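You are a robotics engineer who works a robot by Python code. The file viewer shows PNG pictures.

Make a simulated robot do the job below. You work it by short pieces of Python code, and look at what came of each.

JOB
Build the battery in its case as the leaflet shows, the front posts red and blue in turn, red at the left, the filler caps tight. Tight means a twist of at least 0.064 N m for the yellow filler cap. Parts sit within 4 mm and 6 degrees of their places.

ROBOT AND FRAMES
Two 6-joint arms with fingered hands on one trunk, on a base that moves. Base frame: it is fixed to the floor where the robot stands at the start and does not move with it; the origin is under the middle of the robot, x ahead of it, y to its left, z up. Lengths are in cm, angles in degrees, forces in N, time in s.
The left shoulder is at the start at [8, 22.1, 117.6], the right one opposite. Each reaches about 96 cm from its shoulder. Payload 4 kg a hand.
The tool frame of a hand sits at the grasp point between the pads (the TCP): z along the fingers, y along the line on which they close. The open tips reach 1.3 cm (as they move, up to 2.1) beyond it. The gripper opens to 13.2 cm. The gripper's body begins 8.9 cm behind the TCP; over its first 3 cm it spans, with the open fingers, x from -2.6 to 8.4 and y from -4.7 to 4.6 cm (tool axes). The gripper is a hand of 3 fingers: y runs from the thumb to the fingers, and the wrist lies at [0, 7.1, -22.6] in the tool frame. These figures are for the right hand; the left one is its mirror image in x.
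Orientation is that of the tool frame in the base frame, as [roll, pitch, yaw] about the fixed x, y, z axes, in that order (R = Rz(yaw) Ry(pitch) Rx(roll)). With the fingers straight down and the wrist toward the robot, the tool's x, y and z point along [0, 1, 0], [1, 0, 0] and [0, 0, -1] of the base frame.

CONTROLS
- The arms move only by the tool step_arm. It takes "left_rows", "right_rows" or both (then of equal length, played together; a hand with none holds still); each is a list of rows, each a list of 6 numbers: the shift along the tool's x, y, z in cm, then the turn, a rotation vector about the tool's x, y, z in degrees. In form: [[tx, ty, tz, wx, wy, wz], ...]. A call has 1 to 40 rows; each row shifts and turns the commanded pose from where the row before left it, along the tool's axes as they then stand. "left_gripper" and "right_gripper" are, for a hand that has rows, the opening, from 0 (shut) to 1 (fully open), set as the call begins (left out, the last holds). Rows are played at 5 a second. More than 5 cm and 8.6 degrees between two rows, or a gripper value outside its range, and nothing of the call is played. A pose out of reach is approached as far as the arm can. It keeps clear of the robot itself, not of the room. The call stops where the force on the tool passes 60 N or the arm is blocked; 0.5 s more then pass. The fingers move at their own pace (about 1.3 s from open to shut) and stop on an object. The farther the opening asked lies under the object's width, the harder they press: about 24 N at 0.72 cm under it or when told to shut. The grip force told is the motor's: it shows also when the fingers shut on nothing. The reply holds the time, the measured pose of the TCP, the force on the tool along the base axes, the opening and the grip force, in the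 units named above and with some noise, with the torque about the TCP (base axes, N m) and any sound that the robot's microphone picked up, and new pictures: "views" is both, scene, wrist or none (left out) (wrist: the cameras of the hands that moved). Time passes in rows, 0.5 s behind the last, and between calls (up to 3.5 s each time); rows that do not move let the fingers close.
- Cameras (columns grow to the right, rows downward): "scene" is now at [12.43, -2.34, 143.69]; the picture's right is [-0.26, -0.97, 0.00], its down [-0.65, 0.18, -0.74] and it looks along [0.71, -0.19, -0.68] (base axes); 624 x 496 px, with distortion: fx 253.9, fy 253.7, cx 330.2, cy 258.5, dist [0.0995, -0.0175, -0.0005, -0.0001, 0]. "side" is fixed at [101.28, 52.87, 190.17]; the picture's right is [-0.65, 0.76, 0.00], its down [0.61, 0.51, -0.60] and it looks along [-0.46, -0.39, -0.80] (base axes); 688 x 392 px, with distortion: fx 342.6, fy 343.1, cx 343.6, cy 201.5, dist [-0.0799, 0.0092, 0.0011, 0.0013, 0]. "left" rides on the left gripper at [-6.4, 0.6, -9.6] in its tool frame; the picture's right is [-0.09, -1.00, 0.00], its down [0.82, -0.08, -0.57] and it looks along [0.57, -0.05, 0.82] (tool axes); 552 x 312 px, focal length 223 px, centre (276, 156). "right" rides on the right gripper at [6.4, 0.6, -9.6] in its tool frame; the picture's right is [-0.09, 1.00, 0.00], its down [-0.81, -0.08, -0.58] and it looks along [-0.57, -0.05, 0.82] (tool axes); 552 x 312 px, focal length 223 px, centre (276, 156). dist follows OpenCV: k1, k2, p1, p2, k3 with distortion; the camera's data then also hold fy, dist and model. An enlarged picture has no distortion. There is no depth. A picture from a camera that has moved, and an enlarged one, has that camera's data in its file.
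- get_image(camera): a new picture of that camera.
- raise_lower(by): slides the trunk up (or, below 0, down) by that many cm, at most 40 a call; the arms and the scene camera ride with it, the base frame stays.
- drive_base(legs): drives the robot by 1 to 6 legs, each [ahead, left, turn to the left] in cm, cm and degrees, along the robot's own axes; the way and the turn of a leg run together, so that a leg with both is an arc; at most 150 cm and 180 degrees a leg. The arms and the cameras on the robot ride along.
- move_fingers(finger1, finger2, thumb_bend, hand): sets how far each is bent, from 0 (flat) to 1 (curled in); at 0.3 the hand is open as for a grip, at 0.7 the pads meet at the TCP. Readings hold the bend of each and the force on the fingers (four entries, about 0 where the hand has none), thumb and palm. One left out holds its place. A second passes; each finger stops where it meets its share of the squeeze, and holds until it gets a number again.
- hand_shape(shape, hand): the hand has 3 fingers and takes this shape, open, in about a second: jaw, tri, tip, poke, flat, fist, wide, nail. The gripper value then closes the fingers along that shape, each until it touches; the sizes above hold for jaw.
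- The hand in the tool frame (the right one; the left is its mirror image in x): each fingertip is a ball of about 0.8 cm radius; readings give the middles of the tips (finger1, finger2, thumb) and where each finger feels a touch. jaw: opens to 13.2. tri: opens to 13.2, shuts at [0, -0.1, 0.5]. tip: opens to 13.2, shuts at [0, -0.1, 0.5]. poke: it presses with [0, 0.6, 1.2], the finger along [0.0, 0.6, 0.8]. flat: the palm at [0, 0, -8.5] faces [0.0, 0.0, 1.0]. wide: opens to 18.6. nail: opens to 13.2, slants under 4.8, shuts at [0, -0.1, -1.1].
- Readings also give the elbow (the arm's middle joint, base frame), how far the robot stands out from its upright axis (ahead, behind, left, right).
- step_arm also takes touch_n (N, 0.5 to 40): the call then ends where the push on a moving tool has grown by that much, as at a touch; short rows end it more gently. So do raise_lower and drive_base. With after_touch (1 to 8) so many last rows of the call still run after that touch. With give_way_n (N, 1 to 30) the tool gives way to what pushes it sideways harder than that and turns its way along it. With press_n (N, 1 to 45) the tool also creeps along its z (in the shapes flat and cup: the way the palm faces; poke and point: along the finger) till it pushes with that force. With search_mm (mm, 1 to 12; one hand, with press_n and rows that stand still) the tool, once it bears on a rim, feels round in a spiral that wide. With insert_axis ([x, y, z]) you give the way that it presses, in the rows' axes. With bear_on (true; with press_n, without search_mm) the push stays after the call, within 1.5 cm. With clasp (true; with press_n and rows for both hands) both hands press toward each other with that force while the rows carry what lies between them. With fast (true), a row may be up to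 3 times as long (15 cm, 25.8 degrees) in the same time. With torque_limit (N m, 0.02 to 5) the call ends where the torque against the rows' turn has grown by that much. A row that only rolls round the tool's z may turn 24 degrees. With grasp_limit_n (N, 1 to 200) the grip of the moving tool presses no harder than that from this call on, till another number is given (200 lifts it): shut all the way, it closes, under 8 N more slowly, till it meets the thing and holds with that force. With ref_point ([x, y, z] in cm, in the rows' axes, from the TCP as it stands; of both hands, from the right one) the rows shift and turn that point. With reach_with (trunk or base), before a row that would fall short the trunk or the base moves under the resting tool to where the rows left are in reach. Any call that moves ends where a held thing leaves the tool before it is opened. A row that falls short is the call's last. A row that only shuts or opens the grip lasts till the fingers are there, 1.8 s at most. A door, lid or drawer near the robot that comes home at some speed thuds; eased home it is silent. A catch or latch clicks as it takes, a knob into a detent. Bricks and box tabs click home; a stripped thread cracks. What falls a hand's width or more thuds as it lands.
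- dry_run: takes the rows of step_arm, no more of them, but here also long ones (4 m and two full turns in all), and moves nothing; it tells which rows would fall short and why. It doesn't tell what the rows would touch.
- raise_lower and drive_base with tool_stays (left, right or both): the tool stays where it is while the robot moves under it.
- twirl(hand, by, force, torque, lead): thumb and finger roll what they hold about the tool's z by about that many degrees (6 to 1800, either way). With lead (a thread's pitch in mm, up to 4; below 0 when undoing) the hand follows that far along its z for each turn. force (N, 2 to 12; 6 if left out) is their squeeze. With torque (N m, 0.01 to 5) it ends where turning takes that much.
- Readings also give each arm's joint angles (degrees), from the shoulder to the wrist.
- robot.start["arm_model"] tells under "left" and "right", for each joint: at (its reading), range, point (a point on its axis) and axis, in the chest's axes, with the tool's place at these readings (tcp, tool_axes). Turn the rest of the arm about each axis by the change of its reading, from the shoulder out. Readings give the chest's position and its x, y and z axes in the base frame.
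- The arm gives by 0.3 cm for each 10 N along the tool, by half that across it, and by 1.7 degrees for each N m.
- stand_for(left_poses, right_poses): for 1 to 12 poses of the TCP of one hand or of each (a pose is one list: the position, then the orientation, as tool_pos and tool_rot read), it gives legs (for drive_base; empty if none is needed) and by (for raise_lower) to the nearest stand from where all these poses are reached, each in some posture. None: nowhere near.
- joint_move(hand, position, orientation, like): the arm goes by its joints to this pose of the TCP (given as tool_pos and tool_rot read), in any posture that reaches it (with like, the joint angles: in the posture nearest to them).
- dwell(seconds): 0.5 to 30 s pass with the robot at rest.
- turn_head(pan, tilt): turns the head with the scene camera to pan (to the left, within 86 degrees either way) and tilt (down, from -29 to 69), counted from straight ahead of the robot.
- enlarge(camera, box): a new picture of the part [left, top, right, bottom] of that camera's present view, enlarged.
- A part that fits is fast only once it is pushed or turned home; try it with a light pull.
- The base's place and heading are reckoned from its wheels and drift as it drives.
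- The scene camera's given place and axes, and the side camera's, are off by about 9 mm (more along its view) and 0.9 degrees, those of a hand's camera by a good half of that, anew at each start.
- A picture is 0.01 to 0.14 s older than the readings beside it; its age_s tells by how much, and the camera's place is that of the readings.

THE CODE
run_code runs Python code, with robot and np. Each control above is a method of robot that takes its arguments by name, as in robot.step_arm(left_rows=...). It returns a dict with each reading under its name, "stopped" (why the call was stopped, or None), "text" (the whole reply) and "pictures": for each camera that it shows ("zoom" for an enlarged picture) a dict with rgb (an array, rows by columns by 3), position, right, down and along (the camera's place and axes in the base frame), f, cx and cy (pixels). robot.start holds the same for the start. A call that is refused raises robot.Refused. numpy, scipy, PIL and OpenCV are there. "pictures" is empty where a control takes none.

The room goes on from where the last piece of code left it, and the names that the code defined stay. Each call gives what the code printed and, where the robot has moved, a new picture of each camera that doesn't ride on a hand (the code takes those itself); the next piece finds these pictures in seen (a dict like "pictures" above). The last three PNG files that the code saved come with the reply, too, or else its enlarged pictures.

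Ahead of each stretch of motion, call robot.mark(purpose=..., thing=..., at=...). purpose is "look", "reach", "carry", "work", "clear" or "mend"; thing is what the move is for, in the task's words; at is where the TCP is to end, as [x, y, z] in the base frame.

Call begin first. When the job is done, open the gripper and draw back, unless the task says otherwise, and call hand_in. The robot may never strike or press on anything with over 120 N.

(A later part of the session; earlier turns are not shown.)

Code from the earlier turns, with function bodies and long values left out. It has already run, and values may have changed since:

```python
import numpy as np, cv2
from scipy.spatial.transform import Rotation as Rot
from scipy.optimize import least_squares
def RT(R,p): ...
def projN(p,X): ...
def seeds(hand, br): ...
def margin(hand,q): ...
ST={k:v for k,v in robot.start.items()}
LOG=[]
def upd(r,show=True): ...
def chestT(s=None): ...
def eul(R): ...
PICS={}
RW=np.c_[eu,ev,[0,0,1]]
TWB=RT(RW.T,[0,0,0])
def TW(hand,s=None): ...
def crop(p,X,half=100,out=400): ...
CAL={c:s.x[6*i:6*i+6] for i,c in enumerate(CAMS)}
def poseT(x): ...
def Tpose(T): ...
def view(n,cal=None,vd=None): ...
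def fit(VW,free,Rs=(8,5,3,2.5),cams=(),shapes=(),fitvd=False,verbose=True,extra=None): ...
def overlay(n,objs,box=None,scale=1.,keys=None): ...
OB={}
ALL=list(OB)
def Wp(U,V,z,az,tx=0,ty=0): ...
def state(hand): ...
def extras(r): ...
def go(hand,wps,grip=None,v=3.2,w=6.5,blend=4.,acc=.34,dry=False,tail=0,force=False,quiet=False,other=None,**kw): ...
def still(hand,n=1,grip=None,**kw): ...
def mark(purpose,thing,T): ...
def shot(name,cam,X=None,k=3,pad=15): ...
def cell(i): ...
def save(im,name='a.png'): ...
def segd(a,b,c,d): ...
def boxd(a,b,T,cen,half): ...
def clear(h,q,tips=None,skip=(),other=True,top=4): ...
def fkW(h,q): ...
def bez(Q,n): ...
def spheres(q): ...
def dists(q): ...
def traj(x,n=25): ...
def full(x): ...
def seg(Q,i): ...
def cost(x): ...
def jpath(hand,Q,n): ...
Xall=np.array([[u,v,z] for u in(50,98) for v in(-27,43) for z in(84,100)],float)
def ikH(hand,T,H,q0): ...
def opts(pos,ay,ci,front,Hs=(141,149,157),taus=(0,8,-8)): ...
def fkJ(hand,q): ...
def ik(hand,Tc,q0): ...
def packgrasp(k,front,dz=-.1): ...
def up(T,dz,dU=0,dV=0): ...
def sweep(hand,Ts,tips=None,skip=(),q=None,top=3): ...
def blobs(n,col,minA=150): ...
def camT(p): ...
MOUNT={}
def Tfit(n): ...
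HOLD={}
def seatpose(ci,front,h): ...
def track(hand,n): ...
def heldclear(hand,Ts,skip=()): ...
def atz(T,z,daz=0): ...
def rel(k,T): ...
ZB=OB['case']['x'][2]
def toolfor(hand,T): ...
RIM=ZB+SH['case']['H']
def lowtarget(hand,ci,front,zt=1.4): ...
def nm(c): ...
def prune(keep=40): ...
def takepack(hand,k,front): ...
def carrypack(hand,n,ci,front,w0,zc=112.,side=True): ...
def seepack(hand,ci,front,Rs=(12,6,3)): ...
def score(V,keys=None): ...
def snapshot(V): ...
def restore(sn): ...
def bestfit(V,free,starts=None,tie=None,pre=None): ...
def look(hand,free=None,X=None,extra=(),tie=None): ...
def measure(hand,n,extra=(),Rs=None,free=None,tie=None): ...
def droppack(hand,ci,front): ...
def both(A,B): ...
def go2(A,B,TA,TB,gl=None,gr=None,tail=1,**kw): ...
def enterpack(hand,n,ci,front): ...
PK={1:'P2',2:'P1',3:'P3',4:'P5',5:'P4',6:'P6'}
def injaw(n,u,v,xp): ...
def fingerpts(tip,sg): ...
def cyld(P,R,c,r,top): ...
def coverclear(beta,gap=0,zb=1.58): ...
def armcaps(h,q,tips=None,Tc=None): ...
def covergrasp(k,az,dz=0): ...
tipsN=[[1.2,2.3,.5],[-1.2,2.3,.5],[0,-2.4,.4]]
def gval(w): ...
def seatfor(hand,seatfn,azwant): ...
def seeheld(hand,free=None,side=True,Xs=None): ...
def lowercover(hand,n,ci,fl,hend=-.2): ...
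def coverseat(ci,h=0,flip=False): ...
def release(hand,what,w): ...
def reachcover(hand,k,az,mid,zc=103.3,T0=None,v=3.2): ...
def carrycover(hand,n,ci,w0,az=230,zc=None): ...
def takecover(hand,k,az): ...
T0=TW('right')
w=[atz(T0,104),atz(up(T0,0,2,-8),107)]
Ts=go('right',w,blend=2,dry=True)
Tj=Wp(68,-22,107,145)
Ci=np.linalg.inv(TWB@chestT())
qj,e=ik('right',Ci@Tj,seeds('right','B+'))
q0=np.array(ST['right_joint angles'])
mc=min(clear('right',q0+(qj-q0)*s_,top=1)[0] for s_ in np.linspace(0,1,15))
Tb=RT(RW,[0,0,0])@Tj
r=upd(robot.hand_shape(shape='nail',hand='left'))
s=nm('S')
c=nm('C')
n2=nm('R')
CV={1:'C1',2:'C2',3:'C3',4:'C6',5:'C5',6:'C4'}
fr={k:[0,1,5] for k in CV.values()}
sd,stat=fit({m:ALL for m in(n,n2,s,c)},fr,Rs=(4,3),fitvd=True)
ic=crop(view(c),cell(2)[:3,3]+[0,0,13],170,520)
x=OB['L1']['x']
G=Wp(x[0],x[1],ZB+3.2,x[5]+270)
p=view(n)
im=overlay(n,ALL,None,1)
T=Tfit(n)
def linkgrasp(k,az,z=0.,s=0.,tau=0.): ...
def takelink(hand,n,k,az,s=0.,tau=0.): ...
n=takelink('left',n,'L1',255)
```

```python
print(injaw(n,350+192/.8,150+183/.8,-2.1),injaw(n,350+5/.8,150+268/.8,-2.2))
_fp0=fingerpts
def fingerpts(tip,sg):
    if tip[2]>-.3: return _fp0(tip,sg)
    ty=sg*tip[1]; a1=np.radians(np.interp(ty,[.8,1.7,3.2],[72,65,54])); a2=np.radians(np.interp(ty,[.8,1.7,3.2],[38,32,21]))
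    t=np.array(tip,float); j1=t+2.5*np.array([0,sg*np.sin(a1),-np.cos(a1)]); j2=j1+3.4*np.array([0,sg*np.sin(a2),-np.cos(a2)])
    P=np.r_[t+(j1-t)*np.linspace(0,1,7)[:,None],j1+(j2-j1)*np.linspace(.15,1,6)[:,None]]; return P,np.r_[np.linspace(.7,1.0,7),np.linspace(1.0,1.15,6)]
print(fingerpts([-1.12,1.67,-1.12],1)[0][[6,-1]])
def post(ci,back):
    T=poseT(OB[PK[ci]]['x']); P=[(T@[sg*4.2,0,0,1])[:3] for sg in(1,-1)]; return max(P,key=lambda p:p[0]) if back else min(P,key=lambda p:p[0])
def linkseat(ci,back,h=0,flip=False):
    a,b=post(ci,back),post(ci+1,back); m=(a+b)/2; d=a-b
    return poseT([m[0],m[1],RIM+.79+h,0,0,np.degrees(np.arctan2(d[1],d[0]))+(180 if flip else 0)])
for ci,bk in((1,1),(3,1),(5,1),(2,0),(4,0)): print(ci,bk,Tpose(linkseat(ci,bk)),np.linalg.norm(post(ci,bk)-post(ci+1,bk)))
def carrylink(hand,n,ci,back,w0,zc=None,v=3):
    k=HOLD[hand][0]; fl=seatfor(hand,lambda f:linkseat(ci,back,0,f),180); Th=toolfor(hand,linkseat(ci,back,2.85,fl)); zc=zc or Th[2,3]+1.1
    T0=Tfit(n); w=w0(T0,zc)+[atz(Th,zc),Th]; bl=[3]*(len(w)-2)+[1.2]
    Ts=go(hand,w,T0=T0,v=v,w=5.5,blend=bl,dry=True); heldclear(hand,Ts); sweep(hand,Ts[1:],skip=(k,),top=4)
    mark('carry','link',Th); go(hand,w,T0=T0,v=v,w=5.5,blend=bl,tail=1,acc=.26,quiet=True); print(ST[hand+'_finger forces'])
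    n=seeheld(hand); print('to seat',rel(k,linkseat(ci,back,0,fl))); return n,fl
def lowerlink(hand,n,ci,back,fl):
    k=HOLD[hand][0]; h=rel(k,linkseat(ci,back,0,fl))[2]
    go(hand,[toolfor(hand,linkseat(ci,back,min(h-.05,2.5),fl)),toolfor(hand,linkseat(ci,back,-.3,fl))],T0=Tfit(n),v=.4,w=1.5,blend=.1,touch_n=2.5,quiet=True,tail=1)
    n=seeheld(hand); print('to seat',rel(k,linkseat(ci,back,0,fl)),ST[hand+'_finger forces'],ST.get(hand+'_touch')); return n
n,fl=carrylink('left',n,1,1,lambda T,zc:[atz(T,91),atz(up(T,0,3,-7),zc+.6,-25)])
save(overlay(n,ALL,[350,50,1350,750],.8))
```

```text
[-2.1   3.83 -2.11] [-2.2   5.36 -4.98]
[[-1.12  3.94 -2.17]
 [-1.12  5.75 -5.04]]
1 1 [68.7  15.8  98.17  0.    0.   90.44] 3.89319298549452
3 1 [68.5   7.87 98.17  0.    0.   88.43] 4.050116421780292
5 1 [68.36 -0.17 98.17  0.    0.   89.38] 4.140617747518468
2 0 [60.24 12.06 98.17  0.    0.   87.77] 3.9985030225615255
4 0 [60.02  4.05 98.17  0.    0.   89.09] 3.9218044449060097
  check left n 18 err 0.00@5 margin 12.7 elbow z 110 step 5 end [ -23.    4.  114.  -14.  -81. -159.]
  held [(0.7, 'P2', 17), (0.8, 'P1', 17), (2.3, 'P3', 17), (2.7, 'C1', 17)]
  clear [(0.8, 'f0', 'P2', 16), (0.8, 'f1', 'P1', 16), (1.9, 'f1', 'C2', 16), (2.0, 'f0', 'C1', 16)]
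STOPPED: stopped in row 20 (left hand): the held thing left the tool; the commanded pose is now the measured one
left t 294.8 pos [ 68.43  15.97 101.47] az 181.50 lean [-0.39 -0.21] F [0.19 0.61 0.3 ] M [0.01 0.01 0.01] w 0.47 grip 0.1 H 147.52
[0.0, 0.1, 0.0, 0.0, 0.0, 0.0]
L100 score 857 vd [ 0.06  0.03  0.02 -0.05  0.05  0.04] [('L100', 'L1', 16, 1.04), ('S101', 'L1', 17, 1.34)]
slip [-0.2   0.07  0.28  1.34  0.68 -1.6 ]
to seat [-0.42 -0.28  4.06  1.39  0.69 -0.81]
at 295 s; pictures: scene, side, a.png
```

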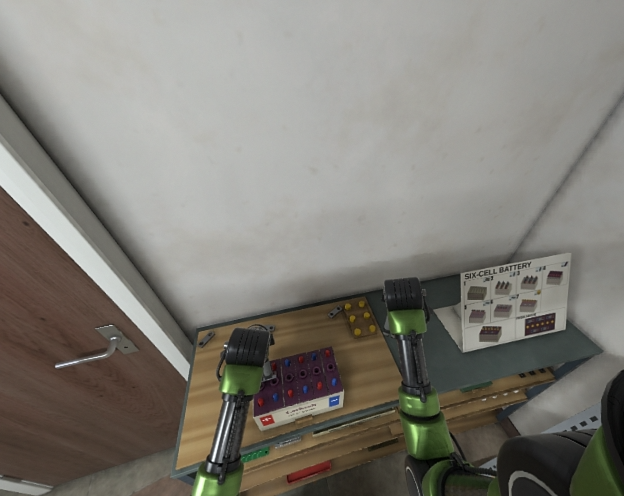

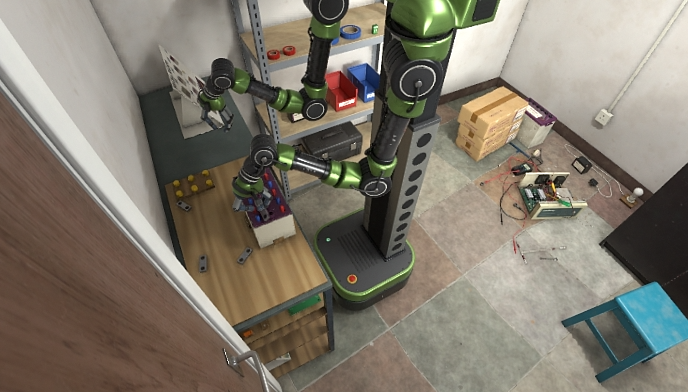

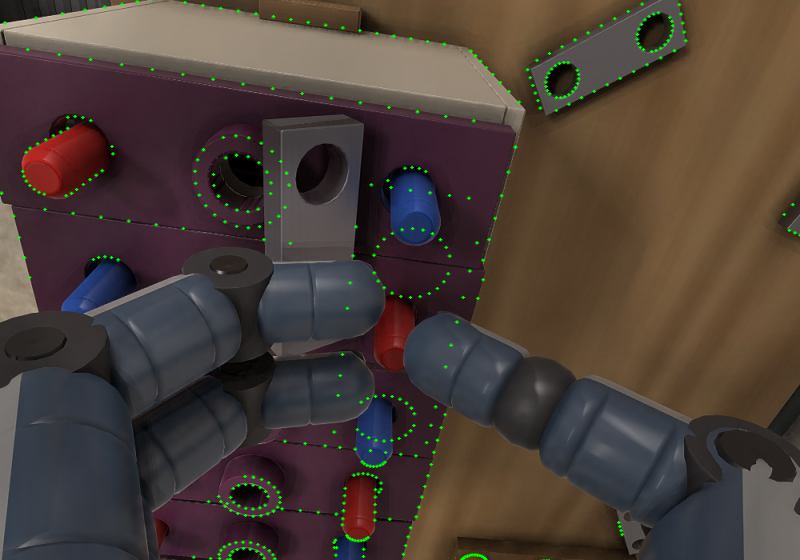

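```python
HOLD.pop('left'); Xl=np.array([[u,v,z] for u in(62,71) for v in(9,22) for z in(97,101)],float)
s=nm('S'); c=nm('C'); n=nm('L'); shot(s,'side',Xl,6,6); shot(c,'scene',Xl,6,6); shot(n,'left')
NOL=[k for k in ALL if k!='L1']; fit({m:NOL for m in(n,s,c)},{},Rs=(6,4,3),fitvd=True)
save(np.hstack([crop(view(s),[66.5,16,99],110,600),crop(view(c),[66.5,16,99],130,600)]),'a.png')
save(cv2.resize(PICS[n]['rgb'][130:560,560:980],None,fx=2,fy=2,interpolation=cv2.INTER_CUBIC),'b.png'); print(ST['left_fingertips'])
```

```text
L104 pts 758 med px 0.28; S102 pts 245 med px 0.22; C103 pts 636 med px 0.41; 
[[-1.23, 0.99, -1.15], [1.14, 1.11, -1.12], [0.02, -1.16, -1.22]]
at 295 s; pictures: a.png, b.png
```

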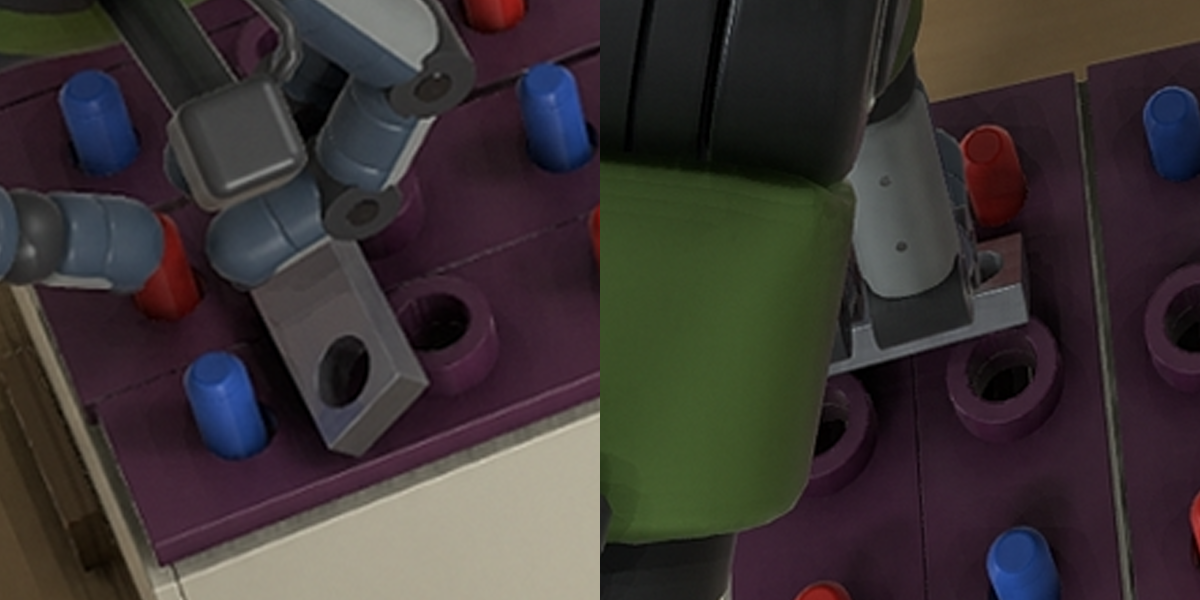

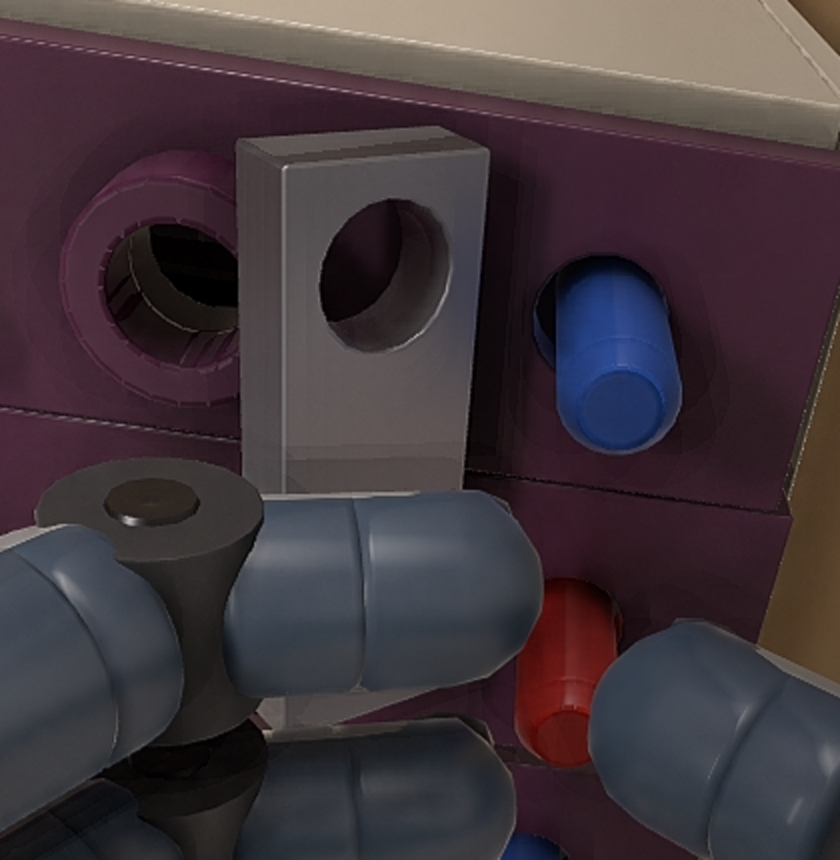

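```python
obs=[((238,142),(3.1,1.1,0)),((287,168),(3.1,1.1,.82)),((489,151),(3.1,-1.1,.82)),((441,128),(3.1,-1.1,0)),((385,274),(2,0,.82))]
p=view(n); ps=view(s); c0=projN(ps,np.array([66.5,16,99.]))
obs2=[((428,383),(3.1,1.1,0)),((403,368),(3.1,1.1,.82)),((329,448),(3.1,-1.1,.82)),((358,457),(3.1,-1.1,0)),((343,371),(2,0,.82))]
def rs(x):
    T=poseT(x); r=[projN(p,(T@np.r_[X,1])[:3])-(np.array(u)/2+[560,130]) for u,X in obs]
    return np.concatenate(r+[projN(ps,(T@np.r_[X,1])[:3])-((np.array(u)-300)*110/300+c0) for u,X in obs2])
so=least_squares(rs,[66.2,16,98.8,40,0,89]); print(so.x,np.abs(so.fun).max())
OB['L1']['x']=so.x.copy(); sd,stat=fit({m:ALL for m in(n,s,c)},{'L1':[0,1,2,3,4,5]},Rs=(5,3,3),fitvd=True); print(OB['L1']['x'],[stat.get((m,'L1')) for m in(n,s,c)])
TLk=poseT(OB['L1']['x']); Ea=(TLk@[3.1,0,.41,1])[:3]; Eb=(TLk@[-3.1,0,.41,1])[:3]; print(Ea,Eb,'cover top',RIM+.79)
def twotip(Ea,Eb,tau,dz=0):
    "left hand: thumb on Ea, finger 2 (x=+1.2) on Eb"
    a=np.array([0,-3.9,.42]); b=np.array([1.2,3.8,.52]); d=(b-a)/np.linalg.norm(b-a); D=(Eb-Ea)/np.linalg.norm(Eb-Ea)
    R0=Wp(0,0,0,261,0,tau)[:3,:3]; v=np.cross(R0@d,D); R=Rot.from_rotvec(v/np.linalg.norm(v)*np.arcsin(np.linalg.norm(v))).as_matrix()@R0
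    return RT(R,(Ea+Eb)/2-R@(a+b)/2+[0,0,dz])
tipsE=[[-1.2,9.5,-.6],[1.2,4.5,.5],[0,-4.6,.42]]
for tau in(0,6,10,14):
    T=twotip(Ea,Eb,tau); r=[]
    for dz in(0,4):
        q,e=ik('left',np.linalg.inv(TWB@chestT())@up(T,dz),seeds('left','B+')); r.append((round(e,2),round(margin('left',q),1)))
    q,e=ik('left',np.linalg.inv(TWB@chestT())@T,seeds('left','B+')); print(tau,Tpose(T),T[:3,2],r,clear('left',q,tipsE,skip=('L1',),top=5))
save(overlay(n,ALL,[560,130,980,560],1.5))
```

```text
[65.87 16.45 98.84 39.3  -0.67 89.95] 2.5032850549979457
L104 pts 797 med px 0.26; S102 pts 280 med px 0.21; C103 pts 644 med px 0.40; 
[65.91 16.49 98.93 38.53 -0.13 90.83] [(38, np.float64(0.17814456008669272)), (41, np.float64(0.21432970517654276)), (7, np.float64(0.326014222385114))]
[66.12 19.59 99.26] [66.21 13.39 99.25] cover top 98.16993451515889
0 [ 65.56  16.53  99.72 179.4   -0.1   -8.03] [ 0.   -0.01 -1.  ] [(np.float64(3.16), np.float64(0.0)), (np.float64(5.31), np.float64(0.0))] [(-0.9, 'f1', 'C2'), (-0.5, 'f0', 'C6'), (-0.4, 'f0', 'C3'), (-0.3, 'f0', 'C3'), (-0.2, 'f1', 'C3')]
6 [  65.52   16.53   99.66 -179.68   -5.95   -8.09] [ 0.1  -0.01 -0.99] [(np.float64(1.61), np.float64(0.0)), (np.float64(3.66), np.float64(0.0))] [(-0.6, 'f1', 'C2'), (-0.4, 'f0', 'C6'), (-0.2, 'f1', 'C3'), (0.1, 'f0', 'C3'), (0.1, 'f1', 'C2')]
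10 [  65.49   16.53   99.61 -179.06   -9.85   -8.18] [ 0.17 -0.01 -0.99] [(np.float64(0.58), np.float64(0.0)), (np.float64(2.55), np.float64(0.0))] [(-0.3, 'f0', 'C6'), (-0.1, 'f1', 'C2'), (-0.0, 'f1', 'C3'), (0.1, 'f1', 'C3'), (0.2, 'f1', 'C2')]
14 [  65.47   16.53   99.57 -178.42  -13.75   -8.32] [ 0.24 -0.01 -0.97] [(np.float64(0.0), np.float64(1.0)), (np.float64(1.46), np.float64(0.0))] [(-0.3, 'f0', 'C6'), (-0.0, 'f1', 'C3'), (0.2, 'f1', 'C3'), (0.2, 'f1', 'C2'), (0.2, 'f1', 'C2')]
at 295 s; pictures: a.png
```

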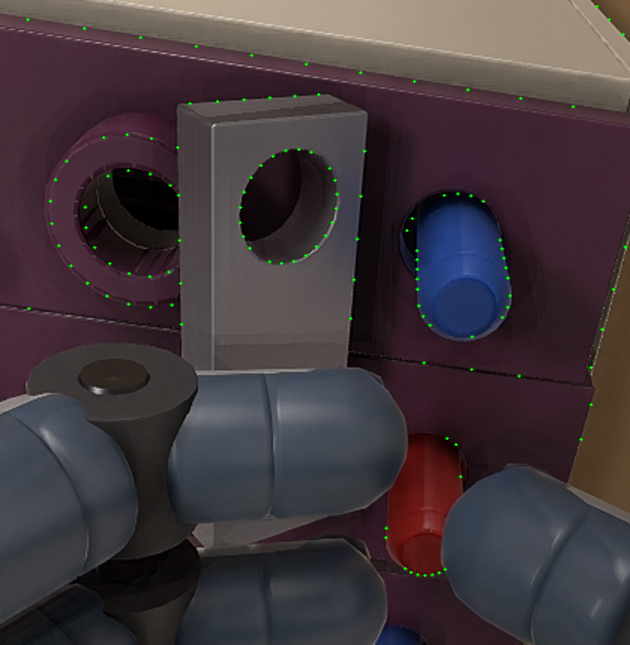

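```python
import inspect
names=[k for k,v in globals().items() if inspect.isfunction(v)]
X=np.array([66,14,99.])
ims=[crop(view(m),X,9,600) for m in ('L104','S102','C103')]
save(np.hstack(ims),'a.png')
p=robot.get_image(camera='scene')['pictures']['scene']; q=robot.get_image(camera='side')['pictures']['side']
save(np.hstack([cv2.resize(p['rgb'],None,fx=1.5,fy=1.5),cv2.resize(q['rgb'],(int(688*744/392),744))]),'b.png')
```

```text
at 295 s; pictures: a.png
```

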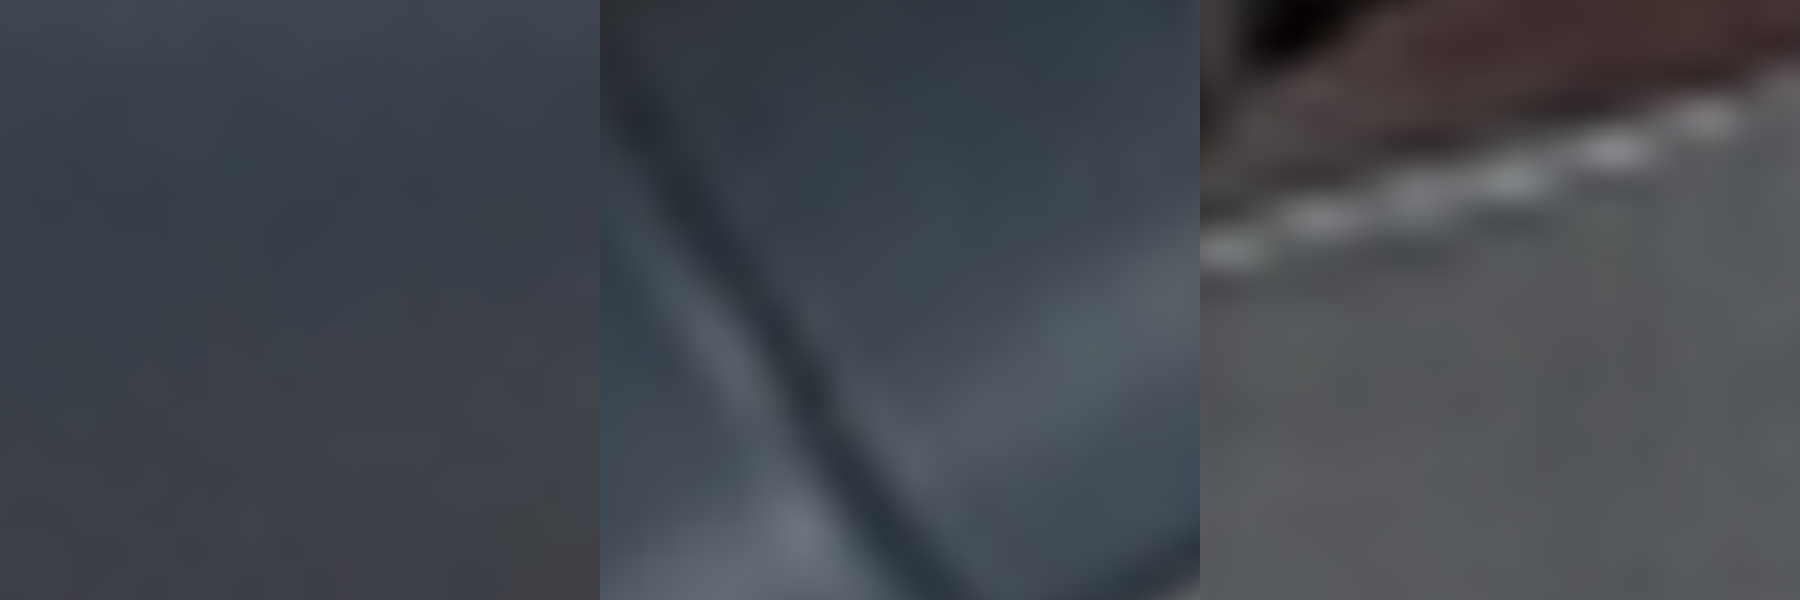

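```python
X=np.array([66,14,99.])
for m in ('L104','S102','C103'): print(m,PICS[m]['rgb'].shape,PICS[m]['f'])
ims=[crop(view(m),X,h,640) for m,h in (('L104',400),('S102',200),('C103',200))]
save(np.hstack(ims),'a.png')
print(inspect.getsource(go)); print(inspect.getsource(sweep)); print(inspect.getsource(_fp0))
```

```text
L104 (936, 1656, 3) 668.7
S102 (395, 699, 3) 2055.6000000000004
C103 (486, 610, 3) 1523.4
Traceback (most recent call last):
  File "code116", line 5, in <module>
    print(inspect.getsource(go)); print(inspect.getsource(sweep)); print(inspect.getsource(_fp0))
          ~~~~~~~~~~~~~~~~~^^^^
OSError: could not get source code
at 295 s; pictures: a.png
```

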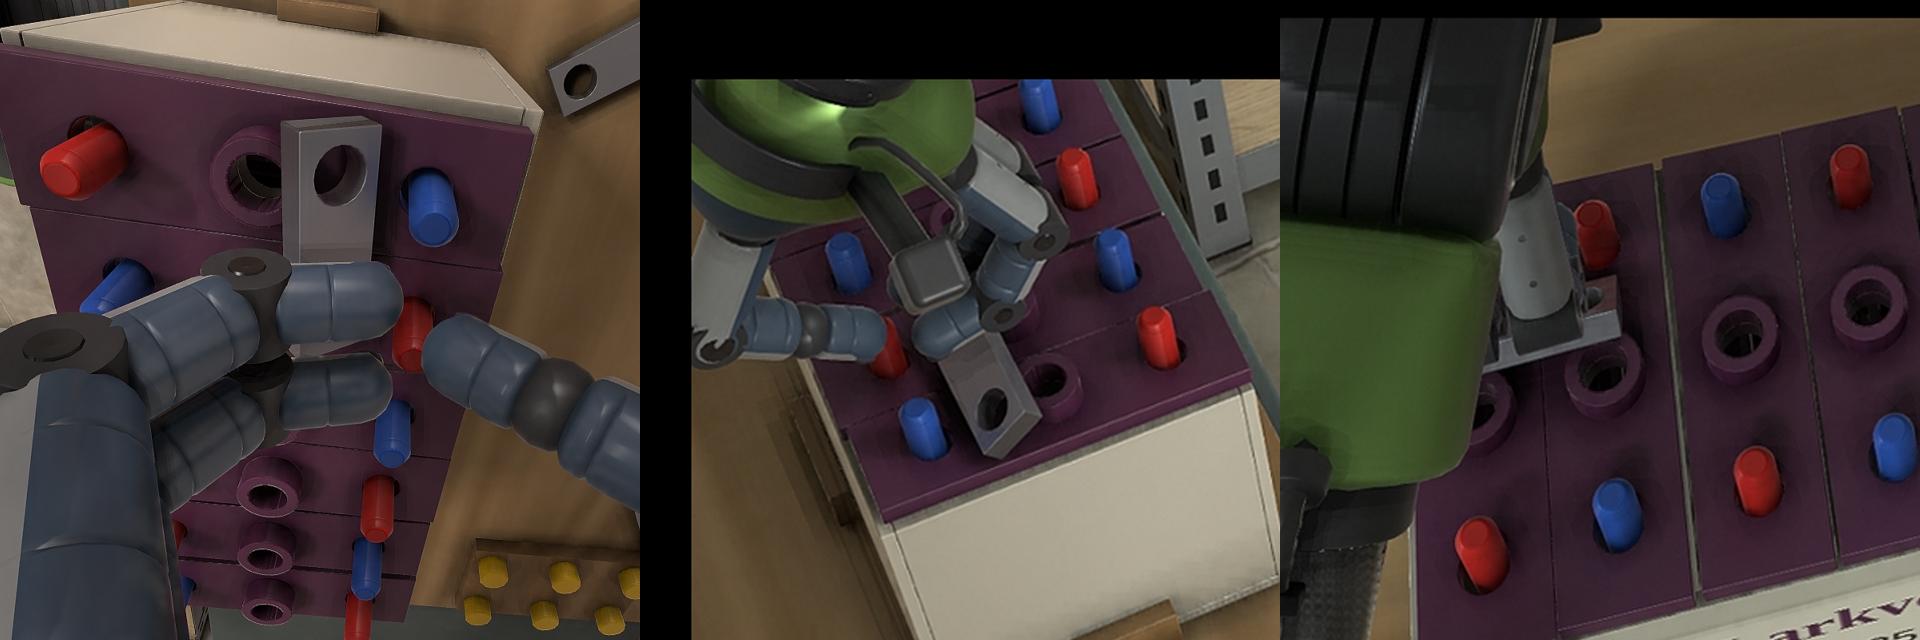

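```python
for L in LOG[-9:]:
    print(L['t'],'pos',(RW.T@np.array(L['left_tool_pos'])).round(2),'w',L['left_width'],'g',L['left_grip_force'],L['left_shape'],'bend',L['left_bend'],'F',L['left_wrist_force'])
    print('   tips',L['left_fingertips'],'ff',L['left_finger forces'],'touch',L.get('left_touch'),L.get('stopped'))
print(robot.start.keys())
print([k for k in PICS][-12:])
print(robot.start.get('text','')[:3000])
```

```text
272.8 pos [60.67 40.28 96.91] w 2.89 g 0.0 jaw bend [0.61, 0.61, 0.61] F [0.3, 0.0, -0.1]
   tips [[-1.22, 2.35, 0.44], [1.26, 2.17, 0.47], [-0.01, -2.32, 0.39]] ff [0.0, 0.0, 0.1, 0.0, 0.1, 0.0] touch None stopped in row 13 (right hand): the force on the tool changed by as much as was asked; the commanded pose now lies on the row's line, as far along as the tool got
274.3 pos [60.63 40.29 96.91] w 2.89 g 0.0 jaw bend [0.61, 0.61, 0.61] F [0.2, 0.4, 0.1]
   tips [[-1.22, 2.35, 0.44], [1.26, 2.17, 0.47], [-0.01, -2.32, 0.39]] ff [0.0, 0.0, 0.0, 0.1, 0.1, 0.0] touch None None
276.0 pos [60.62 40.27 96.93] w 2.89 g 0.1 jaw bend [0.61, 0.61, 0.61] F [0.2, 0.3, 0.5]
   tips [[-1.22, 2.35, 0.44], [1.26, 2.17, 0.47], [-0.01, -2.32, 0.39]] ff [0.1, 0.0, 0.0, 0.0, 0.0, 0.0] touch None None
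282.2 pos [60.63 40.26 96.93] w 2.89 g 0.1 jaw bend [0.61, 0.61, 0.61] F [0.5, -0.2, -0.1]
   tips [[-1.22, 2.35, 0.44], [1.26, 2.17, 0.47], [-0.01, -2.32, 0.39]] ff [0.0, 0.1, 0.0, 0.0, 0.0, 0.0] touch None None
283.1 pos [60.63 40.26 96.92] w 13.17 g 0.1 nail bend [0.31, 0.31, 0.3] F [-0.6, 0.8, -0.2]
   tips [[-1.21, 7.22, 0.63], [1.22, 7.11, 0.55], [0.01, -7.27, 0.52]] ff [0.1, 0.0, 0.0, 0.0, 0.1, 0.0] touch None None
285.4 pos [60.72 39.17 88.43] w 3.3 g 0.1 nail bend [0.65, 0.64, 0.48] F [-0.5, -0.3, -0.1]
   tips [[-1.17, 2.42, -1.12], [1.21, 2.5, -1.05], [0.0, -2.6, -1.21]] ff [0.0, 0.0, 0.0, 0.0, 0.0, 0.1] touch None None
288.4 pos [60.64 39.2  84.83] w 3.3 g 0.0 nail bend [0.65, 0.64, 0.48] F [0.3, 0.4, 1.1]
   tips [[-1.17, 2.42, -1.12], [1.21, 2.5, -1.05], [-0.04, -2.49, -1.23]] ff [0.1, 0.1, 0.1, 0.0, 0.5, 0.1] touch [None, None, [0.23, -2.48, -0.01]] stopped in row 11 (left hand): the force on the tool changed by as much as was asked; the commanded pose now lies on the row's line, as far along as the tool got
290.6 pos [60.75 39.26 84.84] w 1.87 g 5.9 nail bend [0.7, 0.7, 0.49] F [0.5, 0.2, 3.7]
   tips [[-1.12, 1.67, -1.12], [1.18, 1.71, -1.08], [0.01, -1.75, -1.28]] ff [3.1, 2.9, 0.0, 0.1, 7.1, 0.1] touch [[-1.08, 1.03, -1.18], [1.18, 1.06, -1.05], [0.04, -1.24, -0.95]] None
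294.8 pos [ 68.43  15.97 101.47] w 0.47 g 0.1 nail bend [0.73, 0.73, 0.57] F [0.4, 0.5, 0.3]
   tips [[-1.23, 0.99, -1.15], [1.14, 1.11, -1.12], [0.02, -1.16, -1.22]] ff [0.0, 0.1, 0.0, 0.0, 0.0, 0.0] touch None stopped in row 20 (left hand): the held thing left the tool; the commanded pose is now the measured one
dict_keys(['stopped', 'text', 't', 'left_tool_pos', 'left_tool_rot', 'left_wrist_force', 'left_moment', 'left_width', 'left_grip_force', 'left_shape', 'left_bend', 'left_finger forces', 'left_fingertips', 'left_joint angles', 'left_elbow', 'right_tool_pos', 'right_tool_rot', 'right_wrist_force', 'right_moment', 'right_width', 'right_grip_force', 'right_shape', 'right_bend', 'right_finger forces', 'right_fingertips', 'right_joint angles', 'right_elbow', 'trunk travel left (down, up)', 'robot x, y, heading', 'stands out', 'chest position', 'chest axes', 'head pan, tilt', 'pictures', 'arm_model'])
['S93', 'S94', 'C95', 'L96', 'R97', 'L98', 'L99', 'L100', 'S101', 'S102', 'C103', 'L104']
t: 0.0
left_tool_pos: [68.86, 44.31, 58.78]
left_tool_rot: [152.9, -9.5, 92.3]
left_wrist_force: [0.0, 1.2, -0.6]
left_moment: [0.01, -0.02, 0.0]
left_width: 13.19
left_grip_force: 0.0
left_shape: jaw
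left_bend: [0.3, 0.3, 0.3]
left_finger forces: [0.1, 0.1, 0.1, 0.1, 0.0, 0.1]
left_fingertips: [[-1.21, 7.29, 0.5], [1.19, 7.47, 0.52], [0.07, -7.47, 0.35]]
left_joint angles: [17.8, 38.6, 0.0, 42.9, -12.3, -91.5, -13.7]
left_elbow: [33.37, 30.01, 90.59]
right_tool_pos: [26.31, -21.6, 122.9]
right_tool_rot: [-179.9, 0.1, 90.1]
right_wrist_force: [0.6, -0.1, 0.1]
right_moment: [0.0, 0.0, 0.0]
right_width: 13.2
right_grip_force: 0.1
right_shape: jaw
right_bend: [0.3, 0.3, 0.3]
right_finger forces: [0.1, 0.1, 0.0, 0.0, 0.0, 0.0]
right_fingertips: [[1.27, 7.47, 0.48], [-1.23, 7.36, 0.52], [0.0, -7.51, 0.44]]
right_joint angles: [-1.1, 78.2, 0.0, 129.6, -0.8, 112.4, 0.6]
right_elbow: [45.23, -21.27, 113.58]
trunk travel left (down, up): [-42.8, 41.2]
robot x, y, heading: [-0.12, -0.0, -0.2]
stands out: [76.9, 29.0, 46.4, 29.3]
chest position: [0.35, 0.07, 117.64]
chest axes: [[1.0, 0.0, -0.0033], [0.0, 1.0, -0.0005], [0.0033, 0.0005, 1.0]]
head pan, tilt: [-15.1, 42.4]
at 295 s; pictures: none, as the robot has not moved
```

```python
for n in ('L99','L100','S101'):
    p=PICS[n]; print(n,p['st']['t'],p['rgb'].shape)
T=Tfit('L100'); print(Tpose(T),Tpose(TW('left',PICS['L100']['st'])))
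X=(T@[0,0,-1,1])[:3]
ims=[crop(view('L99'),(Tfit('L99')@[0,0,-1,1])[:3],260,640),crop(view('L100'),X,260,640),crop(view('S101'),X,120,640)]
save(np.hstack(ims),'a.png')
```

```text
L99 290.6 (936, 1656, 3)
L100 294.8 (936, 1656, 3)
S101 294.8 (732, 705, 3)
[ 68.4   15.99 101.44 179.67  -0.26 -88.52] [ 68.43  15.97 101.47 179.6   -0.2  -88.5 ]
at 295 s; pictures: a.png
```

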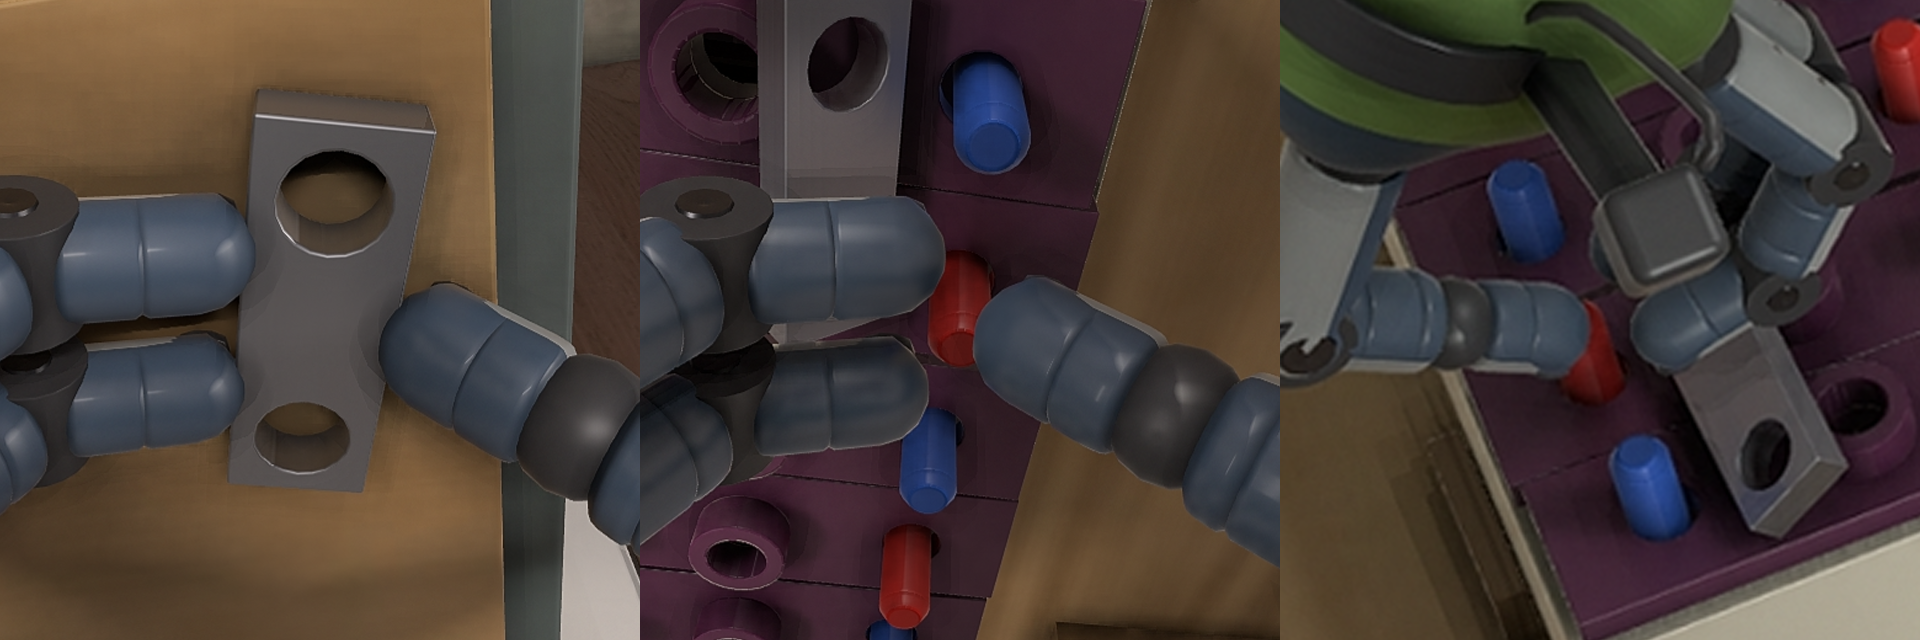

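```python
for L in LOG:
    for h in('left','right'):
        tc=L.get(h+'_touch')
        if tc and L['t']>150:
            tp=np.array(L[h+'_fingertips']); ff=L[h+'_finger forces']
            s=' '.join('%d:%s f%.1f'%(i,(np.array(c)-tp[i]).round(2),ff[i if i<2 else 4]) for i,c in enumerate(tc) if c)
            print(L['t'],h[0],L[h+'_shape'],'z%.2f'%L[h+'_tool_pos'][2],'w',L[h+'_width'],'Fz',L[h+'_wrist_force'][2],'tz',tp[:,2],s)
print(Tpose(Tfit('L99')),Tpose(TW('left',PICS['L99']['st'])))
```

```text
153.3 l jaw z95.93 w 12.03 Fz 0.9 tz [0.62 0.57 0.51] 0:[ 0.   -0.45 -0.4 ] f11.6 1:[ 0.06 -0.47 -0.3 ] f12.2 2:[ 0.    0.76 -0.94] f26.5
157.2 l jaw z108.50 w 12.02 Fz -9.5 tz [0.62 0.57 0.47] 0:[-0.03 -0.42 -0.4 ] f12.2 1:[ 0.04 -0.51 -0.28] f12.7 2:[-0.06  0.63 -0.69] f24.5
162.2 l jaw z98.79 w 12.02 Fz -9.0 tz [0.7  0.57 0.47] 0:[-0.04 -0.59 -0.44] f11.5 1:[ 0.01 -0.39 -0.27] f14.2 2:[-0.07  0.55 -0.63] f25.2
174.0 l jaw z87.19 w 1.6 Fz 0.6 tz [0.51 0.56 0.29] 0:[ 0.43 -0.47 -0.05] f3.1 1:[-0.42 -0.45 -0.06] f3.5 2:[0.1  0.65 0.05] f6.3
176.9 l jaw z102.58 w 1.59 Fz -0.4 tz [0.51 0.56 0.29] 0:[ 0.3  -0.47 -0.12] f3.5 1:[-0.43 -0.38 -0.09] f3.4 2:[0.17 0.65 0.03] f6.3
180.1 l jaw z99.40 w 1.55 Fz -0.6 tz [0.51 0.56 0.43] 0:[ 0.32 -0.43  0.03] f3.3 1:[-0.38 -0.38 -0.14] f3.4 2:[0.12 0.49 0.05] f7.3
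181.1 l jaw z99.38 w 1.7 Fz 16.2 tz [0.51 0.56 0.33] 0:[ 0.25 -0.4   0.06] f5.5 1:[-0.39 -0.29  0.27] f7.6 2:[-0.14  0.2   0.7 ] f17.1
181.9 l jaw z99.48 w 1.65 Fz 0.7 tz [0.51 0.56 0.33] 0:[ 0.37 -0.42 -0.1 ] f3.8 1:[-0.46 -0.32 -0.03] f3.6 2:[0.16 0.59 0.21] f7.6
189.6 l jaw z87.32 w 1.67 Fz -0.4 tz [0.49 0.51 0.38] 0:[ 0.28 -0.63  0.  ] f1.1 1:[-0.41 -0.45  0.01] f2.0 2:[0.24 0.7  0.15] f3.2
193.3 l jaw z102.44 w 1.51 Fz -0.5 tz [0.49 0.51 0.38] 0:[ 0.26 -0.52  0.11] f1.7 1:[-0.44 -0.49  0.03] f3.1 2:[0.22 0.63 0.17] f4.3
196.5 l jaw z99.55 w 1.56 Fz 0.9 tz [0.49 0.51 0.36] 0:[ 0.29 -0.61  0.14] f2.3 1:[-0.5  -0.57  0.12] f3.9 2:[0.   0.57 0.21] f6.2
203.7 l jaw z87.41 w 3.25 Fz 2.3 tz [0.53 0.53 0.35] 0:[ 0.21 -0.08  0.99] f0.9 2:[ 0.37 -0.26  1.18] f1.1
204.5 l jaw z87.35 w 1.45 Fz 3.0 tz [0.62 0.66 0.45] 1:[-0.37 -0.64 -0.07] f0.7 2:[0.15 0.19 0.63] f3.5
205.4 l jaw z87.36 w 1.63 Fz 1.2 tz [0.59 0.4  0.39] 0:[ 0.42 -0.55 -0.13] f2.3 1:[-0.31 -0.44  0.16] f3.7 2:[0.19 0.58 0.09] f6.7
209.3 l jaw z103.03 w 1.55 Fz -0.9 tz [0.59 0.4  0.39] 0:[ 0.41 -0.5  -0.17] f3.2 1:[-0.35 -0.38  0.15] f4.7 2:[0.18 0.69 0.05] f7.1
212.5 l jaw z99.40 w 1.59 Fz 0.2 tz [0.59 0.4  0.39] 0:[ 0.38 -0.55 -0.02] f4.0 1:[-0.33 -0.48  0.09] f5.5 2:[0.15 0.63 0.02] f8.1
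214.1 l jaw z99.49 w 3.4 Fz 2.9 tz [0.43 0.45 0.36] 0:[-0.4  -0.13  0.93] f2.8
221.3 l jaw z87.37 w 3.5 Fz 0.6 tz [0.52 0.51 0.46] 2:[ 0.32 -0.19  0.93] f0.4
223.1 l jaw z87.36 w 1.61 Fz 0.1 tz [0.48 0.53 0.42] 0:[ 0.47 -0.57  0.03] f1.6 1:[-0.26 -0.58 -0.09] f1.6 2:[0.17 0.79 0.02] f3.0
227.8 l jaw z103.12 w 1.58 Fz 0.0 tz [0.49 0.47 0.31] 0:[ 0.45 -0.42  0.03] f3.8 1:[-0.32 -0.48  0.01] f4.3 2:[0.18 0.63 0.2 ] f7.3
230.8 l jaw z99.31 w 1.57 Fz 0.8 tz [0.44 0.47 0.31] 0:[ 0.59 -0.44  0.1 ] f4.4 1:[-0.27 -0.51  0.03] f4.6 2:[0.21 0.62 0.09] f7.8
232.5 l jaw z99.36 w 3.44 Fz 1.3 tz [0.54 0.47 0.44] 0:[-0.47 -0.16  0.88] f2.1
247.0 r jaw z87.25 w 3.48 Fz 1.2 tz [0.49 0.55 0.39] 1:[ 0.19 -0.09  0.86] f1.1
248.5 r jaw z87.21 w 2.12 Fz 0.2 tz [0.46 0.34 0.34] 1:[ 0.41 -0.59 -0.02] f0.6 2:[-0.13  0.84  0.02] f0.5
249.5 r jaw z87.24 w 1.7 Fz -0.3 tz [0.38 0.47 0.33] 0:[-0.74 -0.34 -0.05] f0.8 1:[ 0.3  -0.45  0.09] f2.6 2:[-0.17  0.7   0.12] f3.2
253.1 r jaw z102.91 w 1.39 Fz -0.2 tz [0.48 0.47 0.45] 0:[-0.73 -0.25  0.  ] f1.0 1:[ 0.3  -0.4   0.06] f4.9 2:[-0.24  0.64  0.2 ] f4.9
256.0 r jaw z99.44 w 1.34 Fz -0.3 tz [0.48 0.47 0.45] 0:[-0.68 -0.3   0.03] f1.2 1:[ 0.35 -0.34  0.04] f5.5 2:[-0.24  0.75  0.12] f5.9
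257.1 r jaw z99.39 w 3.17 Fz 0.5 tz [0.57 0.51 0.37] 1:[0.15 0.02 0.93] f0.6
263.8 r jaw z87.31 w 3.34 Fz 1.8 tz [0.39 0.55 0.4 ] 1:[ 0.08 -0.04  1.01] f0.7 2:[ 0.2  -0.21  1.14] f0.7
264.8 r jaw z87.34 w 1.35 Fz 2.8 tz [0.55 0.65 0.53] 0:[-0.27 -0.29  0.53] f1.6 1:[ 0.16 -0.29  0.51] f2.0 2:[0.12 0.54 0.28] f1.8
265.5 r jaw z87.29 w 1.35 Fz 2.0 tz [0.65 0.47 0.4 ] 0:[-0.19 -0.57  0.2 ] f6.5 1:[ 0.35 -0.38  0.25] f3.8 2:[0.21 0.61 0.09] f8.6
269.8 r jaw z102.87 w 1.31 Fz -0.3 tz [0.46 0.52 0.4 ] 0:[-0.31 -0.59  0.08] f4.4 1:[ 0.46 -0.33  0.02] f3.1 2:[0.22 0.68 0.05] f6.9
272.8 r jaw z99.46 w 1.37 Fz 0.1 tz [0.46 0.52 0.4 ] 0:[-0.33 -0.65  0.19] f5.5 1:[ 0.51 -0.39  0.01] f3.3 2:[0.14 0.61 0.14] f7.6
274.3 r jaw z99.47 w 2.88 Fz 0.9 tz [0.51 0.49 0.4 ] 1:[0.16 0.   0.91] f0.8
288.4 l nail z84.83 w 3.3 Fz 1.1 tz [-1.12 -1.05 -1.23] 2:[0.27 0.01 1.22] f0.5
290.6 l nail z84.84 w 1.87 Fz 3.7 tz [-1.12 -1.08 -1.28] 0:[ 0.04 -0.64 -0.06] f3.1 1:[ 0.   -0.65  0.03] f2.9 2:[0.03 0.51 0.33] f7.1
[ 60.68  39.15  84.74 179.91   0.06 -14.52] [ 60.75  39.26  84.84 179.9    0.2  -14.6 ]
at 295 s; pictures: none, as the robot has not moved
```

```python
def tipover(n,hand,half=200,out=640,zc=-1):
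    p=view(n); T=Tfit(n) if PICS[n]['cam']==hand else TW(hand,PICS[n]['st']); X=(T@[0,0,zc,1])[:3]; im=crop(p,X,half,out); u0,v0=projN(p,X); s=out/(2*half)
    for t in PICS[n]['st'][hand+'_fingertips']:
        P=(T@np.r_[t,1])[:3]; u,v=projN(p,P); d=np.linalg.norm(P-p['position']); c=(int((u-u0)*s+out/2),int((v-v0)*s+out/2))
        cv2.circle(im,c,2,(0,255,0),-1); cv2.circle(im,c,int(.75*p['f']/d*s),(0,255,0),1,cv2.LINE_AA)
    return im
print([ (k,PICS[k]['st']['t']) for k in PICS if k[0] in 'L'][-8:])
save(np.hstack([tipover('L99','left'),tipover('L100','left'),tipover('S101','left',70)]),'a.png')
print(CAL, MOUNT['left'])
```

```text
[('L77', 223.1), ('L78', 227.8), ('L80', 230.8), ('L96', 283.1), ('L98', 285.4), ('L99', 290.6), ('L100', 294.8), ('L104', 294.8)]
{'left': array([-0.34,  0.3 , -0.85,  0.48,  0.01, -0.12]), 'right': array([-0.17, -0.14, -1.32,  0.19,  0.23,  0.12]), 'scene': array([-0.38, -0.22, -0.28, -0.29,  0.12,  0.35]), 'side': array([ 0.88, -0.06, -0.08,  0.39,  0.15, -0.63])} [[-0.09  0.81  0.57 -6.5 ]
 [-1.   -0.08 -0.05  0.54]
 [ 0.   -0.57  0.82 -9.68]
 [ 0.    0.    0.    1.  ]]
at 295 s; pictures: a.png
```

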